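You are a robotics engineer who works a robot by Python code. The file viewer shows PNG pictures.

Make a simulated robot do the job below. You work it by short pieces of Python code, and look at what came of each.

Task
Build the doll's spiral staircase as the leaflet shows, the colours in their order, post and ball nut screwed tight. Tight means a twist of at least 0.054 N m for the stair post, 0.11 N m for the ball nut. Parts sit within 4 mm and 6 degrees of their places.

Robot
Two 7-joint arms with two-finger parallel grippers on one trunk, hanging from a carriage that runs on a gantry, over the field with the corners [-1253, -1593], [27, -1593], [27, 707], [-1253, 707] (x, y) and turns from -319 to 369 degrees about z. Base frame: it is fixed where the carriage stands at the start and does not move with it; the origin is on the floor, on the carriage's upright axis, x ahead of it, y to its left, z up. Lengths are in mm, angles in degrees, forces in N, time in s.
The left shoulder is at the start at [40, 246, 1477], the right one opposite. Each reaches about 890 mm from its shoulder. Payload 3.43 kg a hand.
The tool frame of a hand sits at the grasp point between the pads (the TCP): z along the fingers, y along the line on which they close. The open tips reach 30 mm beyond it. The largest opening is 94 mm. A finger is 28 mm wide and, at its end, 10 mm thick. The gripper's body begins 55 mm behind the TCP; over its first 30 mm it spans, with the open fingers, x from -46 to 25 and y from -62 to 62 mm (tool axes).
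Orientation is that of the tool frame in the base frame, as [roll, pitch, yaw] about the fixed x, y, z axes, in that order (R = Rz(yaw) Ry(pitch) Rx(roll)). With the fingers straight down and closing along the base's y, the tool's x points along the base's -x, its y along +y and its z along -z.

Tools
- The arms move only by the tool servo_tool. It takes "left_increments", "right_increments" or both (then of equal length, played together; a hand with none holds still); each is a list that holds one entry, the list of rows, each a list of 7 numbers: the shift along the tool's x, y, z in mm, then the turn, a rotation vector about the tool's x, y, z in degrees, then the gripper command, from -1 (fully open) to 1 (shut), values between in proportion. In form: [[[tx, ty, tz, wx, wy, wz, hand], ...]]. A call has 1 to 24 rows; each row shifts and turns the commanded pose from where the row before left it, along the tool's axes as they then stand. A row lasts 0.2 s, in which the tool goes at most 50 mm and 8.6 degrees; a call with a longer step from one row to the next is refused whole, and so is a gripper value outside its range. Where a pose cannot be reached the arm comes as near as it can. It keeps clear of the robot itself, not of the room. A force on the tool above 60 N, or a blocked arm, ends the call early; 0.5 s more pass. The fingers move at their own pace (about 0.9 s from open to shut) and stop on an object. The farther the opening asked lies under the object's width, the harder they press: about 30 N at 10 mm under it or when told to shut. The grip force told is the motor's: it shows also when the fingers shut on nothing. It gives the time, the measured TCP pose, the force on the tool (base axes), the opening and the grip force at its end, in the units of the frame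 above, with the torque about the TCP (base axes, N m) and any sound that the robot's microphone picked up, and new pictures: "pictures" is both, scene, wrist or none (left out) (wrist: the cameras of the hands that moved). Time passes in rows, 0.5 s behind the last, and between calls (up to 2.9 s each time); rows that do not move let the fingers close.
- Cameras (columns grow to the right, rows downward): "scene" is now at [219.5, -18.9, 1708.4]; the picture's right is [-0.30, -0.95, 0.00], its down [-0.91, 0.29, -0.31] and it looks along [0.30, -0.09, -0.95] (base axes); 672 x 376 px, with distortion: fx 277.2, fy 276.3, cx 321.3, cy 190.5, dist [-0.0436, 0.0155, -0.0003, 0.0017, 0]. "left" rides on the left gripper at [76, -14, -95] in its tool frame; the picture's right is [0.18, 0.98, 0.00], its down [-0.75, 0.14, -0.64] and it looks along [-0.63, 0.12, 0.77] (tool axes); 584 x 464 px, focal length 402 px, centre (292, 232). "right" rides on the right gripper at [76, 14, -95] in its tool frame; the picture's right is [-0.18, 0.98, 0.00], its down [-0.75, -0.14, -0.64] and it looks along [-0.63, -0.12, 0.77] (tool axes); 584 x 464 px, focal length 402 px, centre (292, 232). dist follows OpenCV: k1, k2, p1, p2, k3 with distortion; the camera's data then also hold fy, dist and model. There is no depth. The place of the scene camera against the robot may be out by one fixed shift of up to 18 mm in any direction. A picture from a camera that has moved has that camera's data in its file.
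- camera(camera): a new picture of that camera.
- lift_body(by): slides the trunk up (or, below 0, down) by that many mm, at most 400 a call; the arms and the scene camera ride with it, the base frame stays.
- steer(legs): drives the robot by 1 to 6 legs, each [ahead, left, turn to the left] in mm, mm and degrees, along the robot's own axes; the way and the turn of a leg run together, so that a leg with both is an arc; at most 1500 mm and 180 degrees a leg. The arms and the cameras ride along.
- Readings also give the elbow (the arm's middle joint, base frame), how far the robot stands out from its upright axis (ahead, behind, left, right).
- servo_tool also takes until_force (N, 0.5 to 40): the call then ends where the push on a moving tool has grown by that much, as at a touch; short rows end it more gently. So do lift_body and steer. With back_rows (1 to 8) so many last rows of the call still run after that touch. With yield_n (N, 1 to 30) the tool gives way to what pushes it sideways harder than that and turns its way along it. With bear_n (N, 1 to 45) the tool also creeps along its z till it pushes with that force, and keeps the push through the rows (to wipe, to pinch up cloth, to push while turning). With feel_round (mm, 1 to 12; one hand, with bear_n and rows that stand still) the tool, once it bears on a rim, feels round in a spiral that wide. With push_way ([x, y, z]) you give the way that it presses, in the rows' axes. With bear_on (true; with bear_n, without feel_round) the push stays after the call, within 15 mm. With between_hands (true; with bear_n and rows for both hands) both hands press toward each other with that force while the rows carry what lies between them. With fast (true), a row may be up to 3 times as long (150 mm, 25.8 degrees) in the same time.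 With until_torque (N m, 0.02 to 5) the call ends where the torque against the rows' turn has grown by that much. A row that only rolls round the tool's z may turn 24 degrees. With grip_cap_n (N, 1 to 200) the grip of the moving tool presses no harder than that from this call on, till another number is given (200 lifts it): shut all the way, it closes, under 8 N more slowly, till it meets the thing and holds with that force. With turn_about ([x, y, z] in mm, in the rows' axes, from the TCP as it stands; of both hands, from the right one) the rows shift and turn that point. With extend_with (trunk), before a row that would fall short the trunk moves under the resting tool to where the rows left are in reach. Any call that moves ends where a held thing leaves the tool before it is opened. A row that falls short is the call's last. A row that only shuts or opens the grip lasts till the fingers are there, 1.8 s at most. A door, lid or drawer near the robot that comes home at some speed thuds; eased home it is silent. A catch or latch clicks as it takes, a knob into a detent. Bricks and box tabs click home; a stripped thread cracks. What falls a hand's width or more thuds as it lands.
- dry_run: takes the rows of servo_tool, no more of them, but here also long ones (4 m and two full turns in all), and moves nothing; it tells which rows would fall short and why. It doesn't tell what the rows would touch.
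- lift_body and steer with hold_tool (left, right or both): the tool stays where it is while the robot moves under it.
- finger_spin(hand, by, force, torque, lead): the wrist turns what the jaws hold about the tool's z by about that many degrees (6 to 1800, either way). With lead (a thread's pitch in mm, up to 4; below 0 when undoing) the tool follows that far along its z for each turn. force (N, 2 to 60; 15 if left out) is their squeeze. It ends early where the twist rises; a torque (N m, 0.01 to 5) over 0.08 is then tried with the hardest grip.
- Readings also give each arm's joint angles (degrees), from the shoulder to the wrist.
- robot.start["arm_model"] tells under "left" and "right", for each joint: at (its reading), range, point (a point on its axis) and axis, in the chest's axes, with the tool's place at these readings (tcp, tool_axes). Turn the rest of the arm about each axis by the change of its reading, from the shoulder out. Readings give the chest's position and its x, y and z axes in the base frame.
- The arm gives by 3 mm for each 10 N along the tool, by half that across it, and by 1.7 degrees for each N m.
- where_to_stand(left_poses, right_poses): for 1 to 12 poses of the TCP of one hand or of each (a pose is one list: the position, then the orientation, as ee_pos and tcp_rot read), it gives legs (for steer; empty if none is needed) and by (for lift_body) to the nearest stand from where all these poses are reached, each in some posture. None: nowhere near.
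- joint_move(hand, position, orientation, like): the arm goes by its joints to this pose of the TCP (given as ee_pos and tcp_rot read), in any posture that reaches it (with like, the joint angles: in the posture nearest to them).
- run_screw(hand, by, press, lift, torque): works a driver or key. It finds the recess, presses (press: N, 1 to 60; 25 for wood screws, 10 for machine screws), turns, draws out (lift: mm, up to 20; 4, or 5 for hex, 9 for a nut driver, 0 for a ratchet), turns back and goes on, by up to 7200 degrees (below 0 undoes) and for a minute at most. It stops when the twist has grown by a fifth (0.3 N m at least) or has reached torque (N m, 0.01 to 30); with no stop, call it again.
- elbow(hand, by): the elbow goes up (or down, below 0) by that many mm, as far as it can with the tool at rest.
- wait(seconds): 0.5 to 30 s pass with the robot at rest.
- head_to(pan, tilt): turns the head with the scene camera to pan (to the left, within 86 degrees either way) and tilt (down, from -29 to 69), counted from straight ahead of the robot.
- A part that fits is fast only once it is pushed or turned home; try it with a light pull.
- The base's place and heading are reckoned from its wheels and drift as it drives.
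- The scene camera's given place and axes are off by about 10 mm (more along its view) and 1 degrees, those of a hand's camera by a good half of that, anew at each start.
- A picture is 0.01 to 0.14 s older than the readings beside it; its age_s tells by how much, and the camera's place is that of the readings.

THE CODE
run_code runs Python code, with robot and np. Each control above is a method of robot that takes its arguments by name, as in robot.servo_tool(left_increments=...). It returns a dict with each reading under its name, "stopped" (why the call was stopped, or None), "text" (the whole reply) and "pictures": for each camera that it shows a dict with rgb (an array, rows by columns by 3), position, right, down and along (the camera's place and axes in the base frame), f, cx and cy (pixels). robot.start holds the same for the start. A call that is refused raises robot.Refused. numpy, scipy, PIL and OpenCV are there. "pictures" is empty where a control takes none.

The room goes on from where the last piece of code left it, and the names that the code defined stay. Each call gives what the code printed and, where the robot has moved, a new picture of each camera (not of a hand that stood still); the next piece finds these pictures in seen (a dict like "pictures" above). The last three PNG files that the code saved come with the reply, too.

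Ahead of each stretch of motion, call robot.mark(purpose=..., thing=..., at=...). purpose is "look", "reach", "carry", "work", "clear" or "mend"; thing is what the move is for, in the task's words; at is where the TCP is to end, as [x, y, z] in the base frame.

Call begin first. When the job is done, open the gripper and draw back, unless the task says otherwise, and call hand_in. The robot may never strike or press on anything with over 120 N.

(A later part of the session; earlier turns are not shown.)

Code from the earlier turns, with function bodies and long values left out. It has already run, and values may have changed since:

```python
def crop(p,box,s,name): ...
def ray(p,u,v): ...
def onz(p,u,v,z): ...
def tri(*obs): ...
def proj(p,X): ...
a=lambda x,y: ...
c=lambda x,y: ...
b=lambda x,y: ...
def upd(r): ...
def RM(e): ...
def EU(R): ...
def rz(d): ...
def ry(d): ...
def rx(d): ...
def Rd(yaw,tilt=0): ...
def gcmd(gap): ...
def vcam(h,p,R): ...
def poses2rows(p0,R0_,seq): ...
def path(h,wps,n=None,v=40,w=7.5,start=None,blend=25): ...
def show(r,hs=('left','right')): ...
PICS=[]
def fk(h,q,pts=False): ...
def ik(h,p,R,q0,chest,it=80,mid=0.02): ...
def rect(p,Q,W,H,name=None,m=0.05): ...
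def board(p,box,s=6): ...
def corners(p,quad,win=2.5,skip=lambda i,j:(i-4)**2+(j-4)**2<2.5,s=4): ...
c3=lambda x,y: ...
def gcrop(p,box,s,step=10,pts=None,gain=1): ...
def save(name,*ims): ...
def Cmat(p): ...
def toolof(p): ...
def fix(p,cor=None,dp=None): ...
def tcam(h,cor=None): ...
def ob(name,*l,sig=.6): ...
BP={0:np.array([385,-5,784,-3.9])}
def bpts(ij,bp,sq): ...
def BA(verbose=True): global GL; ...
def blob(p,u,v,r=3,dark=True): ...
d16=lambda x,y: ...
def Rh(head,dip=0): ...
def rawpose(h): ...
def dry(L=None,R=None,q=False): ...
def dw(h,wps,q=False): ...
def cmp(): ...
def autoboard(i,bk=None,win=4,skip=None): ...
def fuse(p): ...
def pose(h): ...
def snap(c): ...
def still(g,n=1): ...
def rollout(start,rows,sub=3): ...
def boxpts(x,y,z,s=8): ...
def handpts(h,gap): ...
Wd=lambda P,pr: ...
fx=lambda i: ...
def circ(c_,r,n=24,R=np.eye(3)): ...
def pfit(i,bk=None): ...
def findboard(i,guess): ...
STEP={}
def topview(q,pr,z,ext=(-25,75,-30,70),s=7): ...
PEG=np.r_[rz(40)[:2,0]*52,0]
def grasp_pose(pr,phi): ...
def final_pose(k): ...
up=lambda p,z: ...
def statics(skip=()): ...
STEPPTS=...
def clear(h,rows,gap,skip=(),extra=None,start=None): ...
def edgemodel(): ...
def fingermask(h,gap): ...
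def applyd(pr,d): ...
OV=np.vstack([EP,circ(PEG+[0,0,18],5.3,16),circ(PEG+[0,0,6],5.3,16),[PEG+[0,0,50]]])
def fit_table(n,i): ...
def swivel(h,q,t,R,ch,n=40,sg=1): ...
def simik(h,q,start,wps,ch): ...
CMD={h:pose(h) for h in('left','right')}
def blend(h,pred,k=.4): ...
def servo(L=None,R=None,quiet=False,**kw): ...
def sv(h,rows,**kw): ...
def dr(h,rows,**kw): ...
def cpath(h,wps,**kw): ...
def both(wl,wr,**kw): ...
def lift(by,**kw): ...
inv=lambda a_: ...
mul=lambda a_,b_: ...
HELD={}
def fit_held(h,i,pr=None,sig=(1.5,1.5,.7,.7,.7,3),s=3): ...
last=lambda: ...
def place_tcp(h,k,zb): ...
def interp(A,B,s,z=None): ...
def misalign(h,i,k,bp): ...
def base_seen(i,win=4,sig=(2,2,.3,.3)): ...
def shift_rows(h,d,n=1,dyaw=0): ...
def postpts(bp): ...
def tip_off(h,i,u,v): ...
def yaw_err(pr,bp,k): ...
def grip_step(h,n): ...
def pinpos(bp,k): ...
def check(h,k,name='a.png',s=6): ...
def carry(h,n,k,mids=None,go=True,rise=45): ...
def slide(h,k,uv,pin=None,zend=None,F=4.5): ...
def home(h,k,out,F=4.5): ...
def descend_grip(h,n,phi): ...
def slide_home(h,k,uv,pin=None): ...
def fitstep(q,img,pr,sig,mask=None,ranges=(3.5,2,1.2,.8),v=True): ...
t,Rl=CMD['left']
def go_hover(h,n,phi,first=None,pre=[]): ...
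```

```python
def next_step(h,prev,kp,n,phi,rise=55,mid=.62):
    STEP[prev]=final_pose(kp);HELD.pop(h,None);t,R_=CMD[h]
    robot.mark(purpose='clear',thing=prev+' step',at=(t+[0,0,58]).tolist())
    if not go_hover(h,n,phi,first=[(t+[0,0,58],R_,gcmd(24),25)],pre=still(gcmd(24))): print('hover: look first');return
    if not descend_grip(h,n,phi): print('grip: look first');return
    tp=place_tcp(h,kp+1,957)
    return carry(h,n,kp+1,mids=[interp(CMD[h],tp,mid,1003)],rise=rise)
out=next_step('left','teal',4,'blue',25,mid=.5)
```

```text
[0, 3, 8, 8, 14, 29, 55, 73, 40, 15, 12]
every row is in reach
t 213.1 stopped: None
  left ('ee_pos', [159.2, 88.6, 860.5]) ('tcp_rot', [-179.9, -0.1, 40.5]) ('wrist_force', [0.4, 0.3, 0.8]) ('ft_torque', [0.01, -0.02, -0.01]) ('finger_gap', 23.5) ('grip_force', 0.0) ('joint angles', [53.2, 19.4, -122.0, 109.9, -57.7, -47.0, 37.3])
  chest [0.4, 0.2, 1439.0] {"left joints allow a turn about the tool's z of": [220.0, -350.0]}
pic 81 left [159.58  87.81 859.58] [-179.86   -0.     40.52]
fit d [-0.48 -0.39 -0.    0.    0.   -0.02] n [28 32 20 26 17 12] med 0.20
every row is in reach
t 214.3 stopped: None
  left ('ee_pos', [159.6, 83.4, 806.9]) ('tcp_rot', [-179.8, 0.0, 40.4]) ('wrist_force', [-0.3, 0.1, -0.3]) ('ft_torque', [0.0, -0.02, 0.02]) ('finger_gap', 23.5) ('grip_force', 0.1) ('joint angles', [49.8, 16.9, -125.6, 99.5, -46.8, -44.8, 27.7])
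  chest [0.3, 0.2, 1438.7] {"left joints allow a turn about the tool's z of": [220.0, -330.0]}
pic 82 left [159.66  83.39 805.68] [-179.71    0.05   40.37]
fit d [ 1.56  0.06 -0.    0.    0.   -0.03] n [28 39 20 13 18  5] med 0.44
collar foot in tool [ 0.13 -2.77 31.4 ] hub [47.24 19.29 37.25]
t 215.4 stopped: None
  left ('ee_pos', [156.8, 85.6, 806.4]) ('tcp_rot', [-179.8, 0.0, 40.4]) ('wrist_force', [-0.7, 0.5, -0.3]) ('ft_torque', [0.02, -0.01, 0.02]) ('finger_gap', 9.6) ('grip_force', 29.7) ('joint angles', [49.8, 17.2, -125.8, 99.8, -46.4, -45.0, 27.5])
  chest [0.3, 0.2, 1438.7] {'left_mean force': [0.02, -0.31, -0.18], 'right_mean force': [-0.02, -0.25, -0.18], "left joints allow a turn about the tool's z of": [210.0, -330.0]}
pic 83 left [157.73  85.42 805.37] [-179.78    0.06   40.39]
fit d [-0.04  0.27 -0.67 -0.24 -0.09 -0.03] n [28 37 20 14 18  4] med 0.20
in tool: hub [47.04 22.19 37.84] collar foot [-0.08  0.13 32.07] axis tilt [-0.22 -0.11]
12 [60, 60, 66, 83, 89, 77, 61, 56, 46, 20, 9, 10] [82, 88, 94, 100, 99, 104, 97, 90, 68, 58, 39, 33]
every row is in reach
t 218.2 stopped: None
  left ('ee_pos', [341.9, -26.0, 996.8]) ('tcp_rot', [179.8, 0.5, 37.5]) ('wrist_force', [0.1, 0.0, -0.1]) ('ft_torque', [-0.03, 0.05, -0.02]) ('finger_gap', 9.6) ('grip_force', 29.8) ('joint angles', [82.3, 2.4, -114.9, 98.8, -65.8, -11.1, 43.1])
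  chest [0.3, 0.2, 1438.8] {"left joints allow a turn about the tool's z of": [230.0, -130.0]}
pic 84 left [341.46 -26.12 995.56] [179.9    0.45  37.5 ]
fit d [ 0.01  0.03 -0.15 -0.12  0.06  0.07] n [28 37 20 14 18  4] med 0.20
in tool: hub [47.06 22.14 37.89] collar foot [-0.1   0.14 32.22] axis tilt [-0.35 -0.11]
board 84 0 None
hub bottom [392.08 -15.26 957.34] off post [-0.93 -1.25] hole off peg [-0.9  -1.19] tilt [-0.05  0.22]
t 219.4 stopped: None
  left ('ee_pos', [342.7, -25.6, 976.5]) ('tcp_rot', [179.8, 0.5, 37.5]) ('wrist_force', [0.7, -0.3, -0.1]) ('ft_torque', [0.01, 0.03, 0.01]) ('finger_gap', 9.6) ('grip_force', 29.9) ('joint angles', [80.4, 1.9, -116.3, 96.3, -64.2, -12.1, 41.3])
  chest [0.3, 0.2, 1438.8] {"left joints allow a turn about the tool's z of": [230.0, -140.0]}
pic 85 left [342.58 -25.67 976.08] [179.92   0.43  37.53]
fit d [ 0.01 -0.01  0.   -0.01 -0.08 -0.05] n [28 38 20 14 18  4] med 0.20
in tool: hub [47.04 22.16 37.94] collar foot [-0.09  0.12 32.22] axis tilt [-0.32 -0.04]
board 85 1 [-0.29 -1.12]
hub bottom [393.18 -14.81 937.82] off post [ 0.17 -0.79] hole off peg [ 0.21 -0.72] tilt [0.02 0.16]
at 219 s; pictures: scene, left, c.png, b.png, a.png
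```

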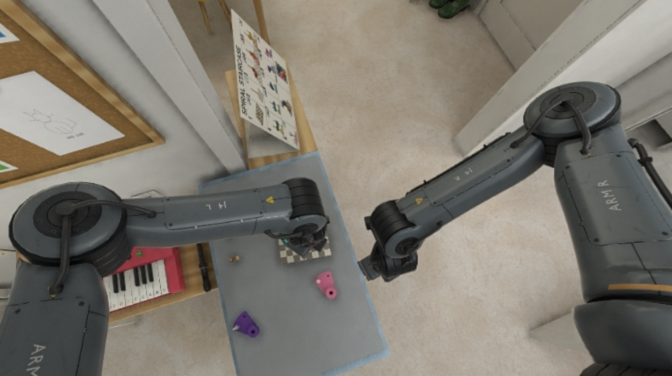

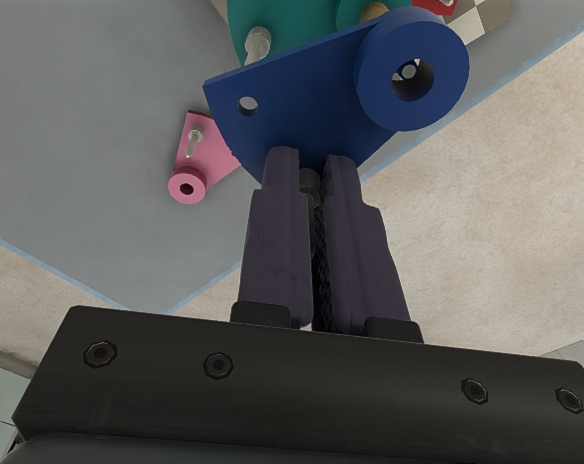

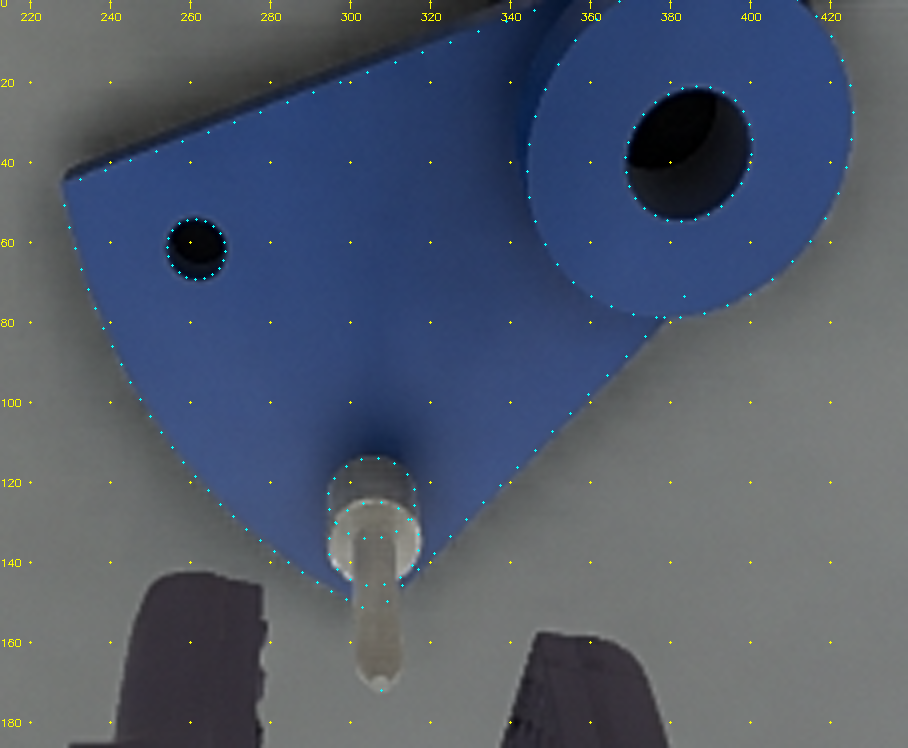

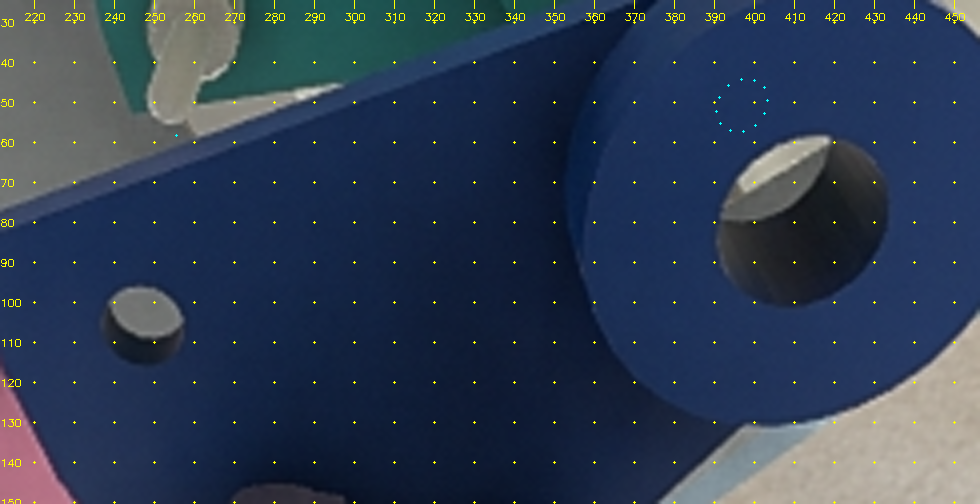

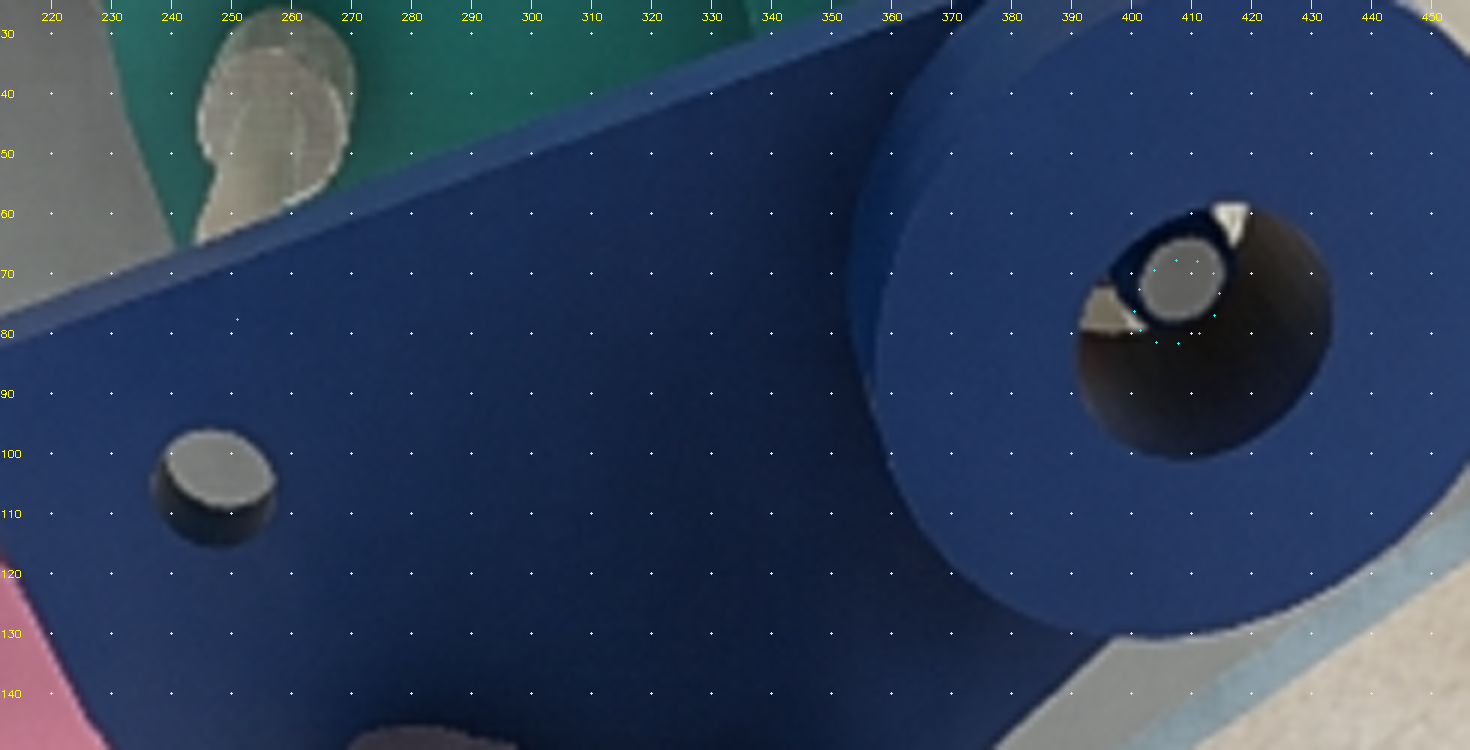

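```python
def nudge_z(h,i,w=.6):
    p=PICS[i];dz=w*(CMD[h][0][2]-p['tcp'][0][2]);print('dz',dz)
    p['position']=p['position']+[0,0,dz];p['tcp']=(p['tcp'][0]+[0,0,dz],p['tcp'][1])
print(CMD['left'][0],PICS[85]['tcp'][0],PICS[85]['raw'][0],PICS[84]['raw'][0])
for i in(84,85):
    print(fk('left',PICS[i]['st']['left_joint angles'])[0]+PICS[i]['st']['chest position'])
print(onz(fix(84),253.3,53,918.3),onz(fix(85),257,45.5,886.3),pinpos(BP[2],5),onz(fix(85),408.5,71.2,952.3))
for i in(84,85):
    fitstep(fix(i),PICS[i]['rgb'],STEP['pink'],np.array([4,4,4,.01,.01,4]))
```

```text
[342.8  -24.86 977.19] [342.58 -25.67 976.08] [343.11 -25.75 977.27] [341.38 -26.68 997.1 ]
[341.24 -26.03 995.09]
[342.44 -25.7  976.32]
[347.64  12.16 918.3 ] [348.86  11.73 886.3 ] [346.87   9.95 918.3 ] [393.76 -13.24 952.3 ]
fit d [-1.09  0.24 -0.33 -0.   -0.   -0.12] n [28 40  0  7 11 17] med 0.09
fit d [-0.55  0.16 -2.06 -0.   -0.   -0.15] n [28 40  9 10 14 17] med 0.07
at 219 s; pictures: none, as the robot has not moved
```

```python
def addz(i,dz):
    p=PICS[i];p['position']=p['position']+[0,0,dz];p['tcp']=(p['tcp'][0]+[0,0,dz],p['tcp'][1])
addz(85,1.4)
X=onz(fix(85),408.5,71.2,952.3)
out=slide_home('left',5,(408.5,71.2),tuple(proj(fix(85),up(X+rz(150.7)[:,0]*52,918.3))[0]))
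```

```text
tip [393.74 -13.86 952.3 ] shift [0.55 0.92]
pin r,angle 52.0 150.7 nominal 152.55
dyaw -1.7525333896998632
every row is in reach
t 221.2 stopped: stopped in row 6 (left hand): the force on the tool changed by as much as was asked; the commanded pose now lies on the row's line, as far along as the tool got
  left ('ee_pos', [343.9, -21.7, 971.9]) ('tcp_rot', [180.0, 0.3, 36.0]) ('wrist_force', [1.1, -0.1, -0.4]) ('ft_torque', [-0.01, 0.0, -0.01]) ('finger_gap', 9.6) ('grip_force', 29.6) ('joint angles', [80.0, 2.2, -116.9, 95.8, -63.5, -12.4, 39.1])
  chest [0.3, 0.2, 1438.8] {"left joints allow a turn about the tool's z of": [230.0, -140.0], 'stopped in row 6 (left hand)': "the force on the tool changed by as much as was asked; the commanded pose now lies on the row's line, as far along as the tool got"}
pic 86 left [344.11 -22.1  970.88] [179.95   0.33  36.04]
fit d [-0.21  0.33  0.78 -2.4   2.33  0.28] n [10 18 18 14 14  5] med 0.43
in tool: hub [47.49 22.46 34.12] collar foot [ 0.02  0.56 31.43] axis tilt [-3.48 -1.13]
board 86 1 [-0.63 -1.25]
hub bottom [395.58 -12.46 936.5 ] off post [2.2  1.47] hole off peg [2.82 2.53] tilt [-3.24 -0.89]
not at the peg yet
at 221 s; pictures: scene, left, a.png
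```

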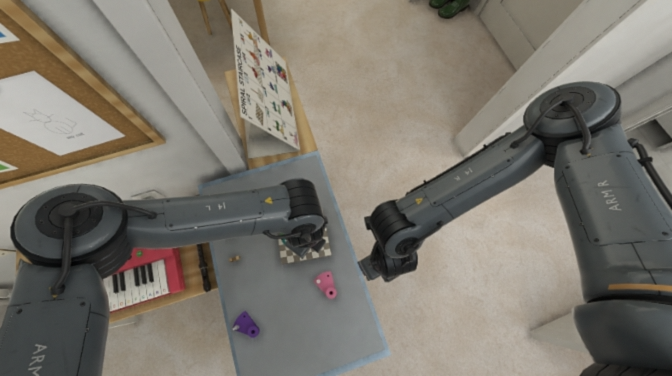

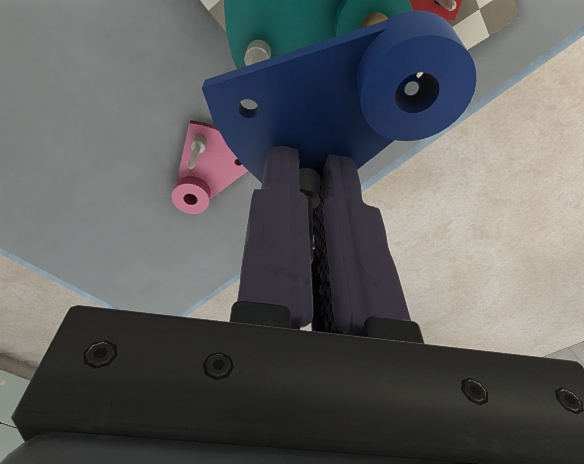

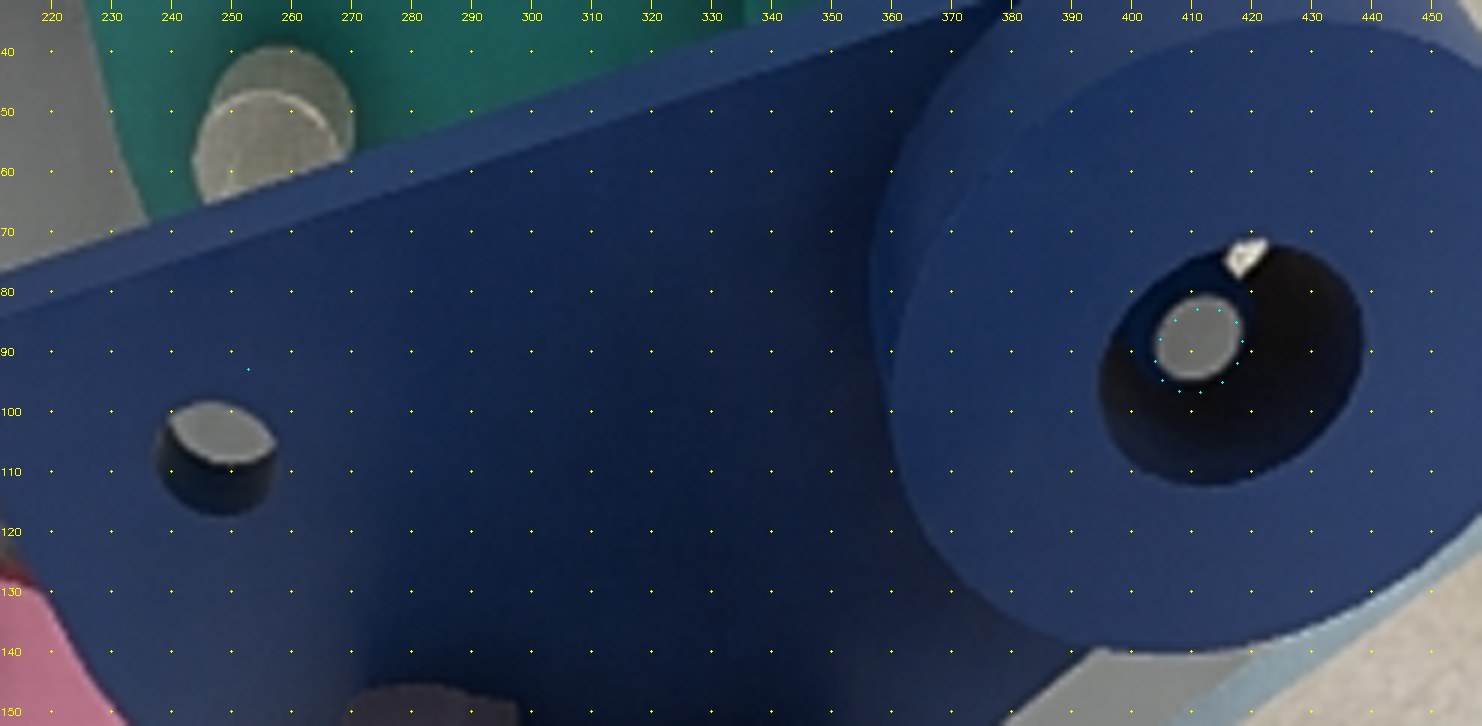

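```python
def avgsnap(h,n=6):
    p=snap(h);p['rgb']=np.mean([p['rgb']]+[robot.camera(camera=h)['pictures'][h]['rgb'] for _ in range(n-1)],0).round().astype(np.uint8);return p
p=avgsnap('left')
for _ in range(3): im=fit_held('left',last(),sig=(1,1,1,3,3,3),s=5)
save('a.png',np.clip(im*1.8,0,255).astype(np.uint8))
pr=misalign('left',last(),5,BP[2]);tip_off('left',last(),411.2,87.7)
```

```text
pic 87 left [344.11 -22.1  970.88] [179.95   0.33  36.04]
fit d [ 0.31 -0.09 -0.75 -3.65  0.37 -1.1 ] n [28 37 20 14 18  4] med 0.21
in tool: hub [47.56 22.77 32.47] collar foot [ 0.37  0.13 32.15] axis tilt [-6.93  0.06]
fit d [ 0.01  0.01 -0.01  0.01 -0.02 -0.03] n [28 37 20 14 18  4] med 0.16
in tool: hub [47.54 22.79 32.5 ] collar foot [ 0.36  0.12 32.16] axis tilt [-6.92  0.07]
fit d [ 0.   -0.    0.01  0.02  0.01  0.  ] n [28 37 20 14 18  4] med 0.16
in tool: hub [47.54 22.79 32.49] collar foot [ 0.36  0.12 32.16] axis tilt [-6.9   0.06]
hub bottom [395.82 -12.69 938.13] off post [2.45 1.24] hole off peg [3.59 3.2 ] tilt [-5.31 -3.87]
tip [393.73 -13.3  952.3 ] shift [-0.78  0.35]
at 221 s; pictures: a.png
```

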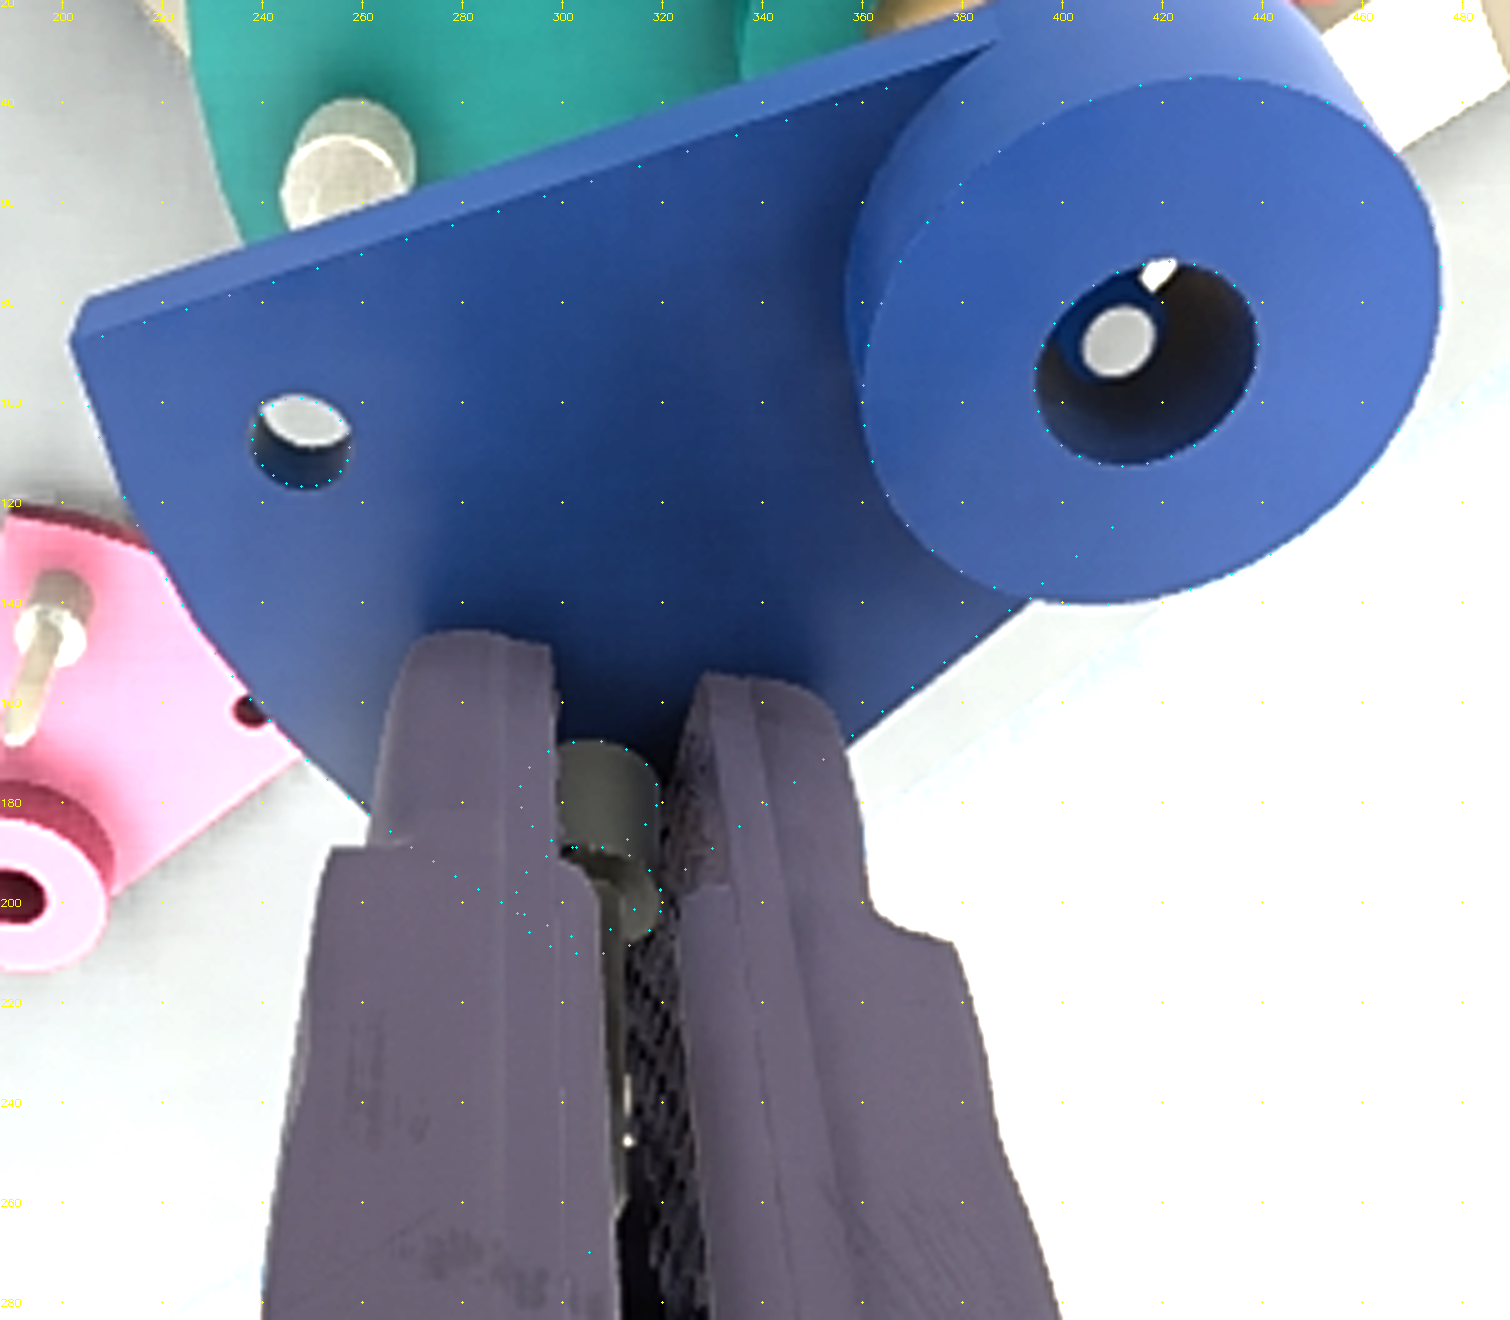

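```python
robot.mark(purpose='mend',thing='blue step',at=[347,-20,977])
i=last();cur=PICS[i]['tcp']
want=mul((np.array([393.7,-13.35,939.5]),rz(151)),inv(HELD['left']))
lift1=(cur[0]+[0,0,1.5],cur[1])
rows=poses2rows(*cur,[(*interp(lift1,want,.3),1),(*interp(lift1,want,.75),1),(*want,1)]);print(want[0],EU(want[1]))
def fit_held(h,i,pr=None,sig=(1.5,1.5,.7,1.5,1.5,3),s=3):
    p=PICS[i];q=tcam(h);pr=pr or HELD[h]
    for v in(False,True): pr=fitstep(q,p['rgb'],pr,np.array(sig),fingermask(h,p['gap']),v=v)
    HELD[h]=pr
    print('in tool: hub',pr[0],'collar foot',Wd(PEG+[0,0,6],pr),'axis tilt',np.degrees(pr[1][:2,2]))
    uv=proj(q,Wd(OV,pr));lo=np.clip(uv.min(0)-15,0,None);hi=np.minimum(uv.max(0)+15,[584,464])
    return gcrop(p,(*lo,*hi),s,20,pts=uv)
if dry(rows):
    servo(rows,until_force=4);out=check('left',5)
    fitstep(fix(last()),PICS[-1]['rgb'],STEP['pink'],np.array([4,4,4,.01,.01,4]))
```

```text
[345.38 -21.04 977.46] [179.94   6.92  36.85]
every row is in reach
t 222.2 stopped: None
  left ('ee_pos', [345.2, -21.8, 977.6]) ('tcp_rot', [-179.8, 6.7, 36.4]) ('wrist_force', [0.2, -0.5, -0.6]) ('ft_torque', [0.02, 0.01, 0.01]) ('finger_gap', 9.6) ('grip_force', 30.1) ('joint angles', [79.7, 5.8, -115.0, 95.6, -61.3, -7.1, 35.0])
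  chest [0.4, 0.3, 1438.8] {"left joints allow a turn about the tool's z of": [220.0, -140.0]}
pic 88 left [344.88 -21.56 976.67] [-179.79    6.69   36.41]
fit d [ 0.    0.01  0.02  0.06 -0.   -0.01] n [28 35 20 14 17  4] med 0.21
in tool: hub [47.46 22.8  32.66] collar foot [ 0.31  0.08 32.16] axis tilt [-6.71  0.07]
board 88 0 None
hub bottom [393.21 -14.1  938.62] off post [-0.17 -0.16] hole off peg [0.73 1.49] tilt [ 0.13 -0.25]
fit d [-1.4   0.25 -0.14 -0.   -0.   -0.15] n [28 40  0  6  7 17] med 0.10
at 222 s; pictures: scene, left, a.png
```

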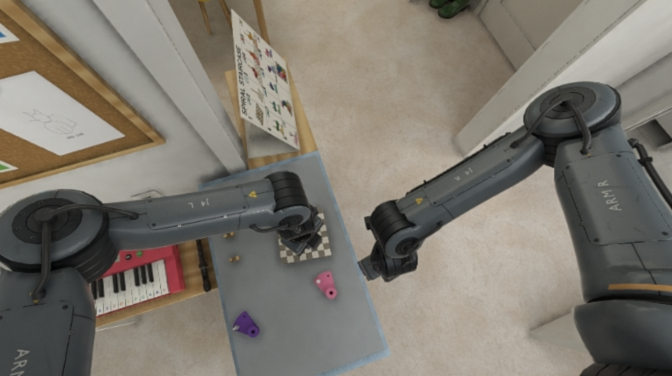

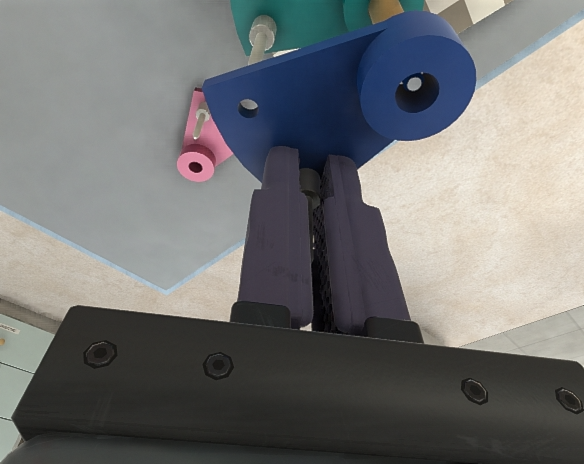

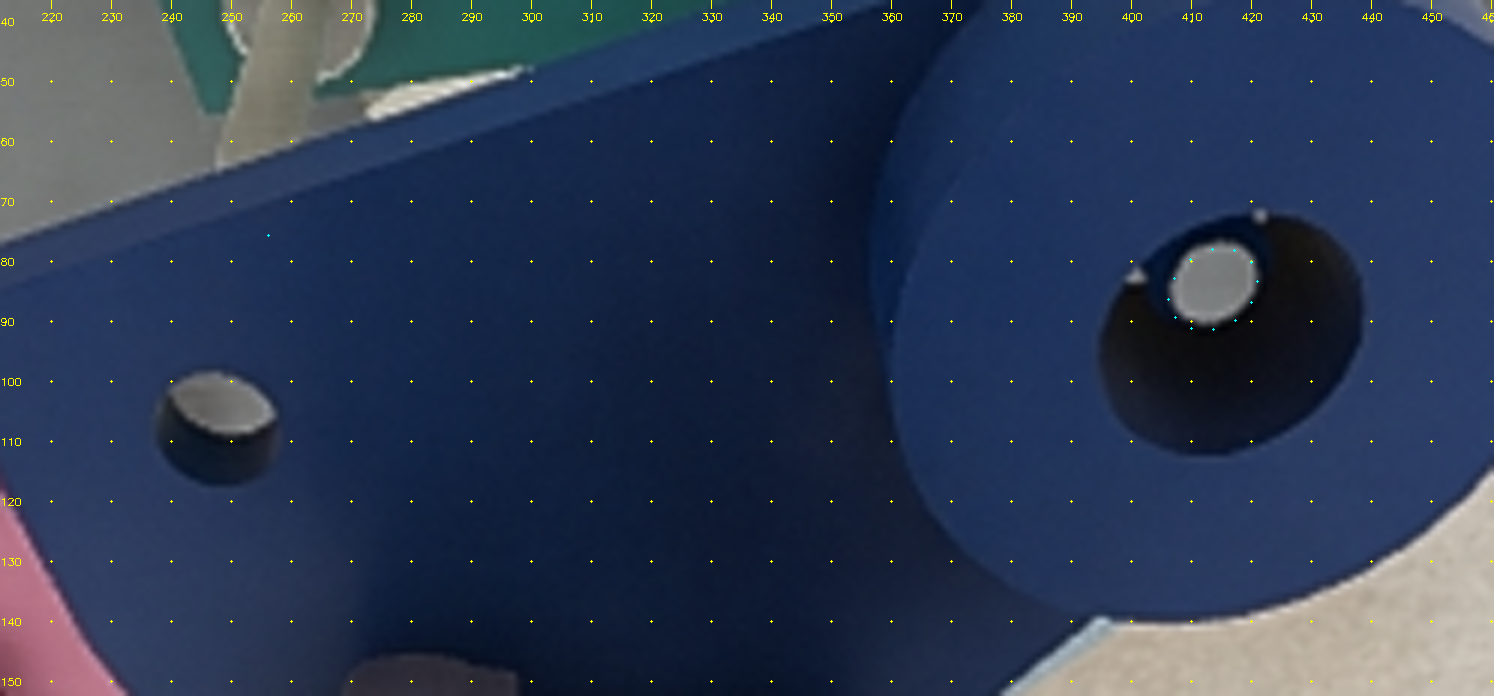

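```python
def slide_home(h,k,uv,pin=None,F=3.2,an=None):
    if an is not None:
        i=last();X=onz(fix(i),*uv,952.3);pin=tuple(proj(fix(i),up(X+rz(an)[:,0]*52,828.3+18*k))[0])
    o=slide(h,k,uv,pin,F=F);bp,pr=o
    if pr[0][2]<min(828.3+18*k+4.5,934) and np.abs(pr[1][:2,2]).max()<.025 and abs(yaw_err(pr,bp,k))<4: o=home(h,k,o,F=4)
    else: print('not at the peg yet')
    return o
robot.mark(purpose='carry',thing='blue step',at=[345,-21,924.5])
out=slide_home('left',5,(413.7,83.4),an=150.7)
```

```text
tip [393.63 -13.54 952.3 ] shift [0.39 0.62]
pin r,angle 51.99999999999995 150.69999999999996 nominal 152.55
dyaw 0.22943945562070667
every row is in reach
t 223.9 stopped: None
  left ('ee_pos', [345.0, -22.7, 959.8]) ('tcp_rot', [-179.8, 6.6, 36.9]) ('wrist_force', [0.6, -0.3, 0.4]) ('ft_torque', [-0.03, 0.0, -0.01]) ('finger_gap', 9.6) ('grip_force', 29.9) ('joint angles', [77.8, 5.3, -116.1, 93.2, -59.8, -8.0, 33.7])
  chest [0.3, 0.2, 1438.8] {"left joints allow a turn about the tool's z of": [220.0, -150.0]}
pic 89 left [345.11 -22.   958.55] [-179.85    6.63   36.93]
fit d [ 0.   -0.01  0.04  0.05 -0.   -0.  ] n [27 35 20 14 17  4] med 0.21
in tool: hub [47.44 22.81 32.75] collar foot [ 0.3   0.06 32.17] axis tilt [-6.68  0.16]
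board 89 1 [ 0.08 -0.28]
hub bottom [393.41 -14.13 920.49] off post [-0.1  -0.39] hole off peg [0.59 0.9 ] tilt [ 0.14 -0.28]
d [0.07 0.27] dyaw 0.2587451650982757
t 227.1 stopped: stopped in row 11 (left hand): the force on the tool changed by as much as was asked; the commanded pose now lies on the row's line, as far along as the tool got
  left ('ee_pos', [345.4, -21.8, 923.7]) ('tcp_rot', [-179.9, 6.6, 36.9]) ('wrist_force', [0.3, 0.6, 0.6]) ('ft_torque', [-0.03, -0.04, -0.02]) ('finger_gap', 9.6) ('grip_force', 30.1) ('joint angles', [74.1, 4.0, -118.1, 88.0, -56.9, -9.2, 30.3])
  chest [0.3, 0.2, 1438.8] {"left joints allow a turn about the tool's z of": [220.0, -160.0], 'stopped in row 11 (left hand)': "the force on the tool changed by as much as was asked; the commanded pose now lies on the row's line, as far along as the tool got"}
pic 90 left [345.5  -22.26 923.3 ] [-179.91    6.59   36.89]
fit d [ 0.03  0.01  0.01  0.07 -0.02 -0.04] n [20 33 17 14 13  4] med 0.22
in tool: hub [47.55 22.77 32.28] collar foot [ 0.38  0.06 32.02] axis tilt [-6.9  -0.15]
board 90 1 [0.91 0.06]
hub bottom [393.95 -14.3  885.74] off post [ 0.45 -0.56] hole off peg [1.11 0.67] tilt [-0.3  -0.15]
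height left -0.5611174470039941
at 227 s; pictures: scene, left, a.png
```

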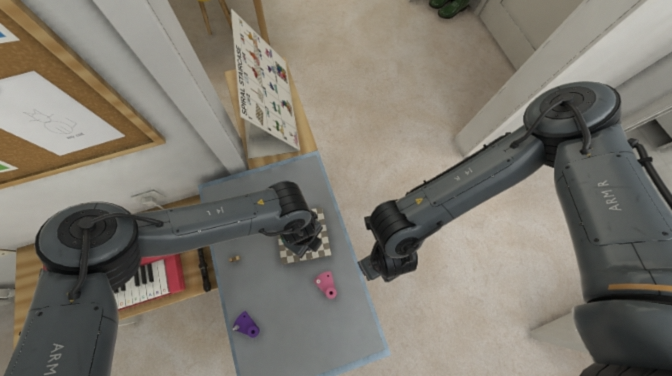

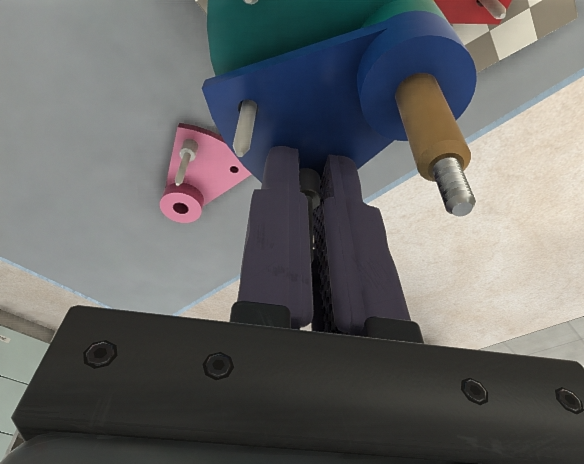

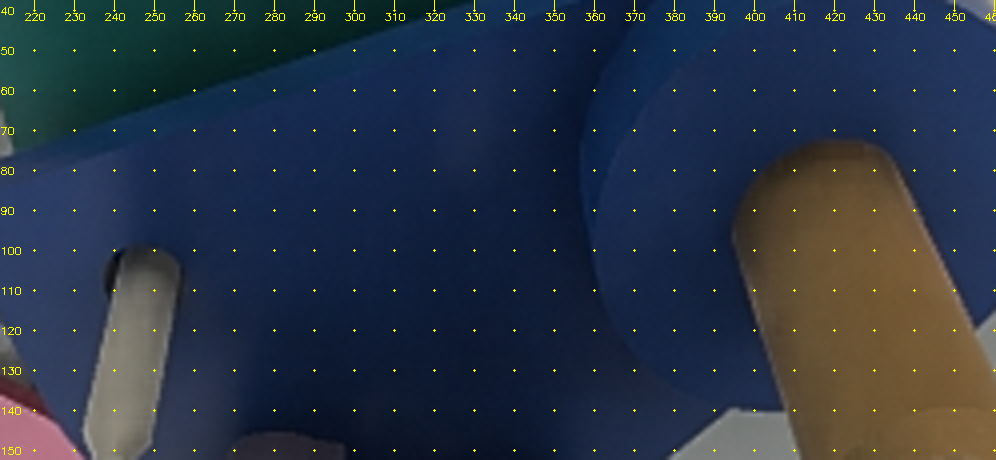

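```python
def final_pose(k,off=None):
    bp=BP[max(BP)];return np.r_[bp[:2],bp[2]+12+18*k],rz(bp[3]-40+40*k+(-1.3 if k>=3 else 0))
def over_stud(h,k,zend=940.5):
    bp,pr=check(h,k,'b.png',4);d=bp[:2]-pr[0][:2]
    if np.linalg.norm(d)>4 or np.abs(pr[1][:2,2]).max()>.025: print('look first');return None
    sv(h,shift_rows(h,[*d,-3],1)+shift_rows(h,[0,0,-(pr[0][2]-3-zend)],3),until_force=3)
    return check(h,k)
h='left';STEP['blue']=final_pose(5);HELD.pop(h);t,R_=CMD[h]
robot.mark(purpose='clear',thing='blue step',at=(t+[0,0,60]).tolist())
if go_hover(h,'purple',25,first=[(t+[0,0,62],R_,gcmd(24),25)],pre=still(gcmd(24))) and descend_grip(h,'purple',25):
    tp=place_tcp(h,6,957);c0=CMD[h]
    rows=cpath(h,[(c0[0]+[0,0,14],c0[1],1,22),interp(c0,tp,.15,860),interp(c0,tp,.66,1004),interp(c0,tp,.95,1002),tp+(1,20)],w=8.45)
    cl=clear(h,rows,10,('purple',),Wd(STEPPTS,HELD[h]));print(len(rows),cl,clear(h,rows,10,('purple',)))
    if len(rows)<=24 and dry(rows) and min(cl)>=6:
        robot.mark(purpose='carry',thing='purple step',at=place_tcp(h,6,904.3)[0].tolist())
        if not servo(rows)['stopped']: out=over_stud(h,6)
```

```text
[0, 3, 7, 9, 18, 19, 24, 37, 46, 57, 68, 81, 94, 111, 111, 102, 81, 58, 36, 18, 12, 12]
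every row is in reach
t 232.1 stopped: None
  left ('ee_pos', [187.4, 255.7, 858.9]) ('tcp_rot', [179.8, -0.1, -95.3]) ('wrist_force', [-1.1, -0.1, -0.7]) ('ft_torque', [0.04, 0.01, 0.01]) ('finger_gap', 24.5) ('grip_force', 0.1) ('joint angles', [56.0, 53.0, -124.9, 116.3, -35.3, -42.1, -137.5])
  chest [0.3, 0.2, 1438.6] {"left joints allow a turn about the tool's z of": [40.0, -330.0]}
pic 91 left [187.1  255.79 858.12] [179.73  -0.09 -95.32]
fit d [-0.21 -1.23 -0.    0.    0.   -0.03] n [28 28 20 26 13 13] med 0.23
every row is in reach
t 233.3 stopped: None
  left ('ee_pos', [186.7, 252.5, 806.4]) ('tcp_rot', [-179.9, -0.2, -95.6]) ('wrist_force', [-0.4, 0.8, -0.4]) ('ft_torque', [-0.03, 0.0, 0.0]) ('finger_gap', 24.5) ('grip_force', 0.0) ('joint angles', [50.8, 47.6, -125.8, 106.3, -27.5, -39.9, -142.1])
  chest [0.3, 0.2, 1438.6] {"left joints allow a turn about the tool's z of": [40.0, -360.0]}
pic 92 left [186.7  252.31 805.89] [-179.95   -0.13  -95.59]
fit d [-0.04 -0.95 -0.    0.    0.   -0.03] n [28 40 20 12 17  4] med 0.39
collar foot in tool [-0.98 -1.17 31.6 ] hub [46.15 20.78 37.69]
t 234.4 stopped: None
  left ('ee_pos', [188.7, 254.2, 807.2]) ('tcp_rot', [-180.0, -0.2, -95.6]) ('wrist_force', [-0.6, 0.1, 0.2]) ('ft_torque', [0.01, 0.01, 0.02]) ('finger_gap', 9.3) ('grip_force', 29.8) ('joint angles', [51.0, 47.7, -125.8, 106.1, -27.6, -39.6, -142.2])
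  chest [0.3, 0.2, 1438.6] {'left_mean force': [-0.77, -0.14, -0.18], 'right_mean force': [-0.6, -0.13, 0.0], "left joints allow a turn about the tool's z of": [40.0, -360.0]}
pic 93 left [188.66 253.96 806.04] [-179.94   -0.12  -95.58]
fit d [-0.02  0.   -0.03 -0.07  0.    0.02] n [28 40 20 14 17  5] med 0.20
in tool: hub [46.59 22.29 38.49] collar foot [-0.37  0.02 32.23] axis tilt [0.08 0.5 ]
23 [155, 144, 134, 126, 120, 108, 101, 96, 78, 62, 50, 45, 39, 38, 42, 45, 35, 27, 19, 13, 12, 10, 11] [153, 157, 149, 136, 128, 122, 115, 114, 116, 111, 96, 86, 77, 69, 67, 61, 53, 42, 37, 35, 31, 30, 31]
every row is in reach
t 239.5 stopped: None
  left ('ee_pos', [359.8, -54.6, 995.3]) ('tcp_rot', [179.4, -0.1, 76.7]) ('wrist_force', [-0.8, 0.1, -0.7]) ('ft_torque', [0.03, 0.03, -0.02]) ('finger_gap', 9.3) ('grip_force', 29.9) ('joint angles', [78.7, -1.0, -110.2, 90.5, -70.1, -11.9, 78.2])
  chest [0.3, 0.2, 1438.8] {"left joints allow a turn about the tool's z of": [270.0, -100.0]}
pic 94 left [360.15 -54.61 994.73] [179.51  -0.08  76.7 ]
fit d [-0.    0.01 -0.03 -0.05  0.    0.01] n [28 36 20 14 10  5] med 0.18
in tool: hub [46.68 22.27 38.51] collar foot [-0.33  0.05 32.47] axis tilt [-0.11  0.34]
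board 94 0 None
hub bottom [392.89 -14.34 956.47] off post [-0.61 -0.6 ] hole off peg [-0.84  0.46] tilt [-0.19 -0.15]
t 240.8 stopped: None
  left ('ee_pos', [361.5, -52.2, 979.3]) ('tcp_rot', [179.5, -0.2, 76.7]) ('wrist_force', [0.0, -0.2, -0.1]) ('ft_torque', [-0.02, 0.01, 0.01]) ('finger_gap', 9.3) ('grip_force', 30.5) ('joint angles', [77.2, -1.3, -111.4, 88.4, -68.6, -12.7, 76.4])
  chest [0.3, 0.2, 1438.8] {"left joints allow a turn about the tool's z of": [270.0, -100.0]}
pic 95 left [361.74 -53.11 978.63] [179.52  -0.15  76.65]
fit d [ 0.    0.01 -0.03  0.   -0.03 -0.02] n [28 36 20 14  9  5] med 0.21
in tool: hub [46.57 22.33 38.75] collar foot [-0.38  0.02 32.52] axis tilt [0.06 0.46]
board 95 0 None
hub bottom [394.55 -12.93 940.19] off post [1.05 0.81] hole off peg [0.8  2.02] tilt [-0.04 -0.08]
at 241 s; pictures: scene, left, c.png, b.png, a.png
```

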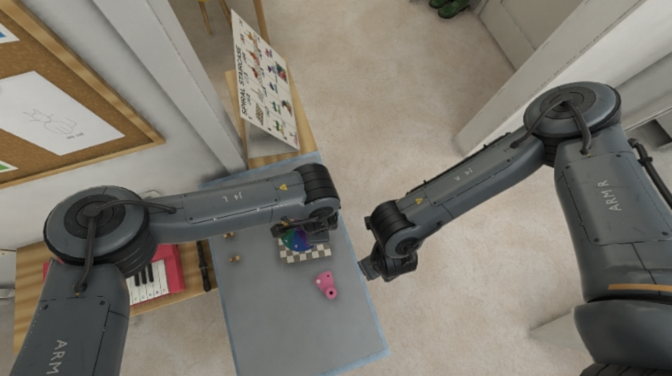

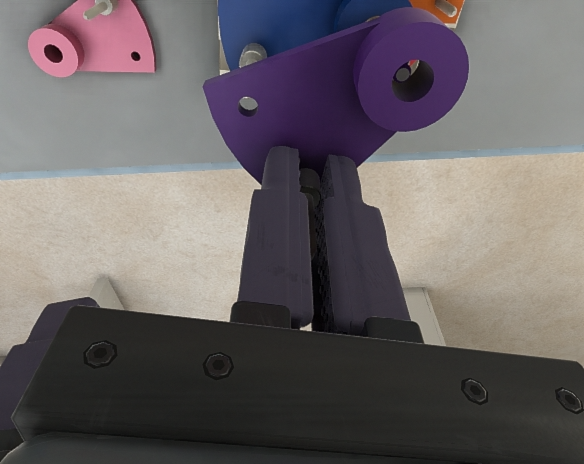

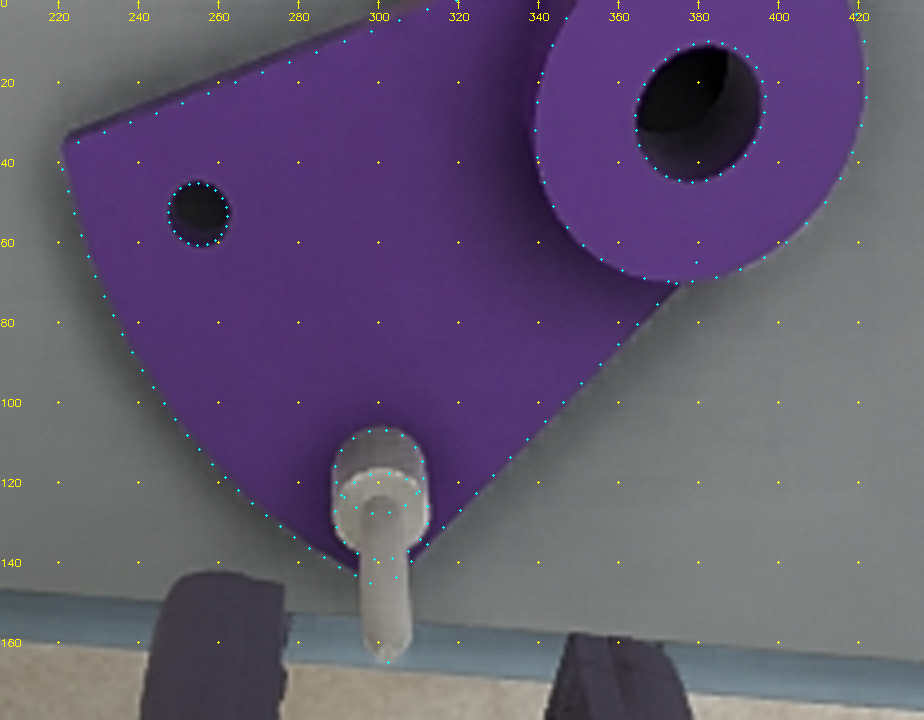

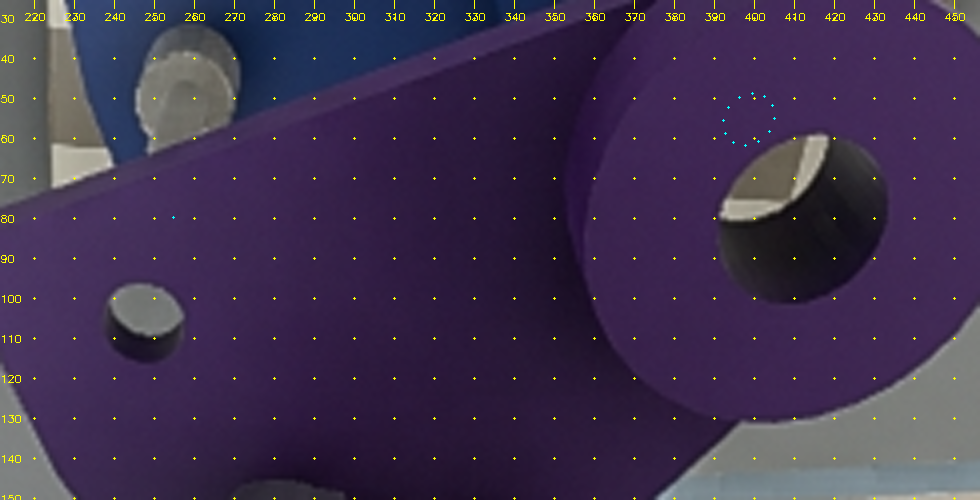

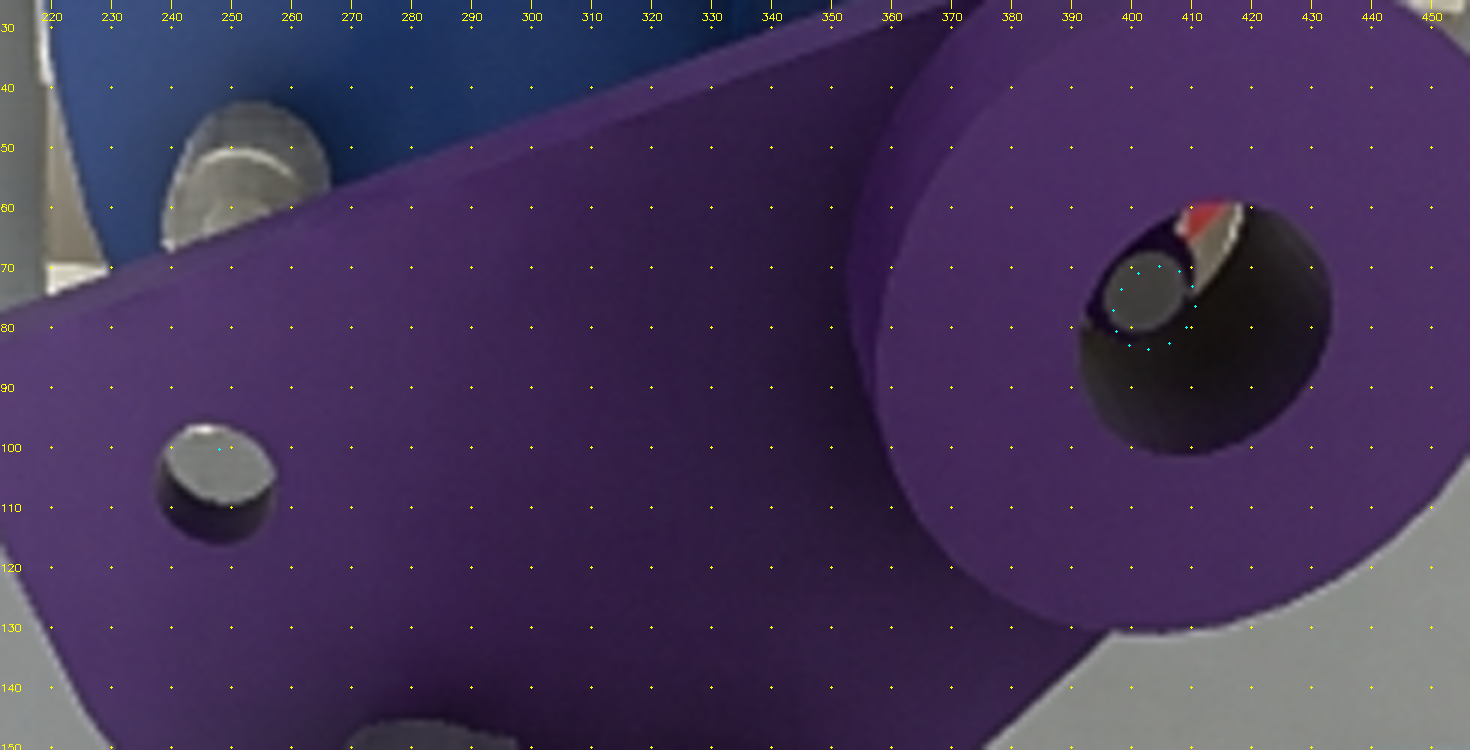

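```python
d=tip_off('left',95,402.3,74);X=onz(fix(95),402.3,74,952.3)
for Q in(onz(fix(95),245.5,94.5,936.3)-X,onz(fix(95),251,62.5,904.3)-X): print(np.hypot(*Q[:2]),np.degrees(np.arctan2(Q[1],Q[0]))%360)
servo(shift_rows('left',[*(.9*d),-2],1,-.3),until_force=3);out=check('left',6)
```

```text
tip [392.91 -12.82 952.3 ] shift [-1.64  0.13]
51.79675919871308 191.1368374854168
51.72569864908278 189.9428514282355
t 241.5 stopped: None
  left ('ee_pos', [360.9, -53.7, 977.4]) ('tcp_rot', [179.6, -0.1, 76.1]) ('wrist_force', [0.3, -0.4, -0.7]) ('ft_torque', [0.0, 0.02, -0.01]) ('finger_gap', 9.3) ('grip_force', 29.7) ('joint angles', [77.0, -1.2, -111.6, 88.5, -68.4, -12.9, 76.0])
  chest [0.3, 0.2, 1438.8] {"left joints allow a turn about the tool's z of": [270.0, -100.0]}
pic 96 left [360.5  -53.27 976.55] [179.59  -0.1   76.13]
fit d [-0.01  0.01 -0.02 -0.02  0.01  0.01] n [28 36 20 14  8  5] med 0.24
in tool: hub [46.63 22.29 38.65] collar foot [-0.39  0.12 32.56] axis tilt [-0.12  0.48]
board 96 0 None
hub bottom [393.61 -13.34 938.14] off post [0.1 0.4] hole off peg [-0.21  1.92] tilt [ 0.01 -0.22]
at 241 s; pictures: scene, a.png
```

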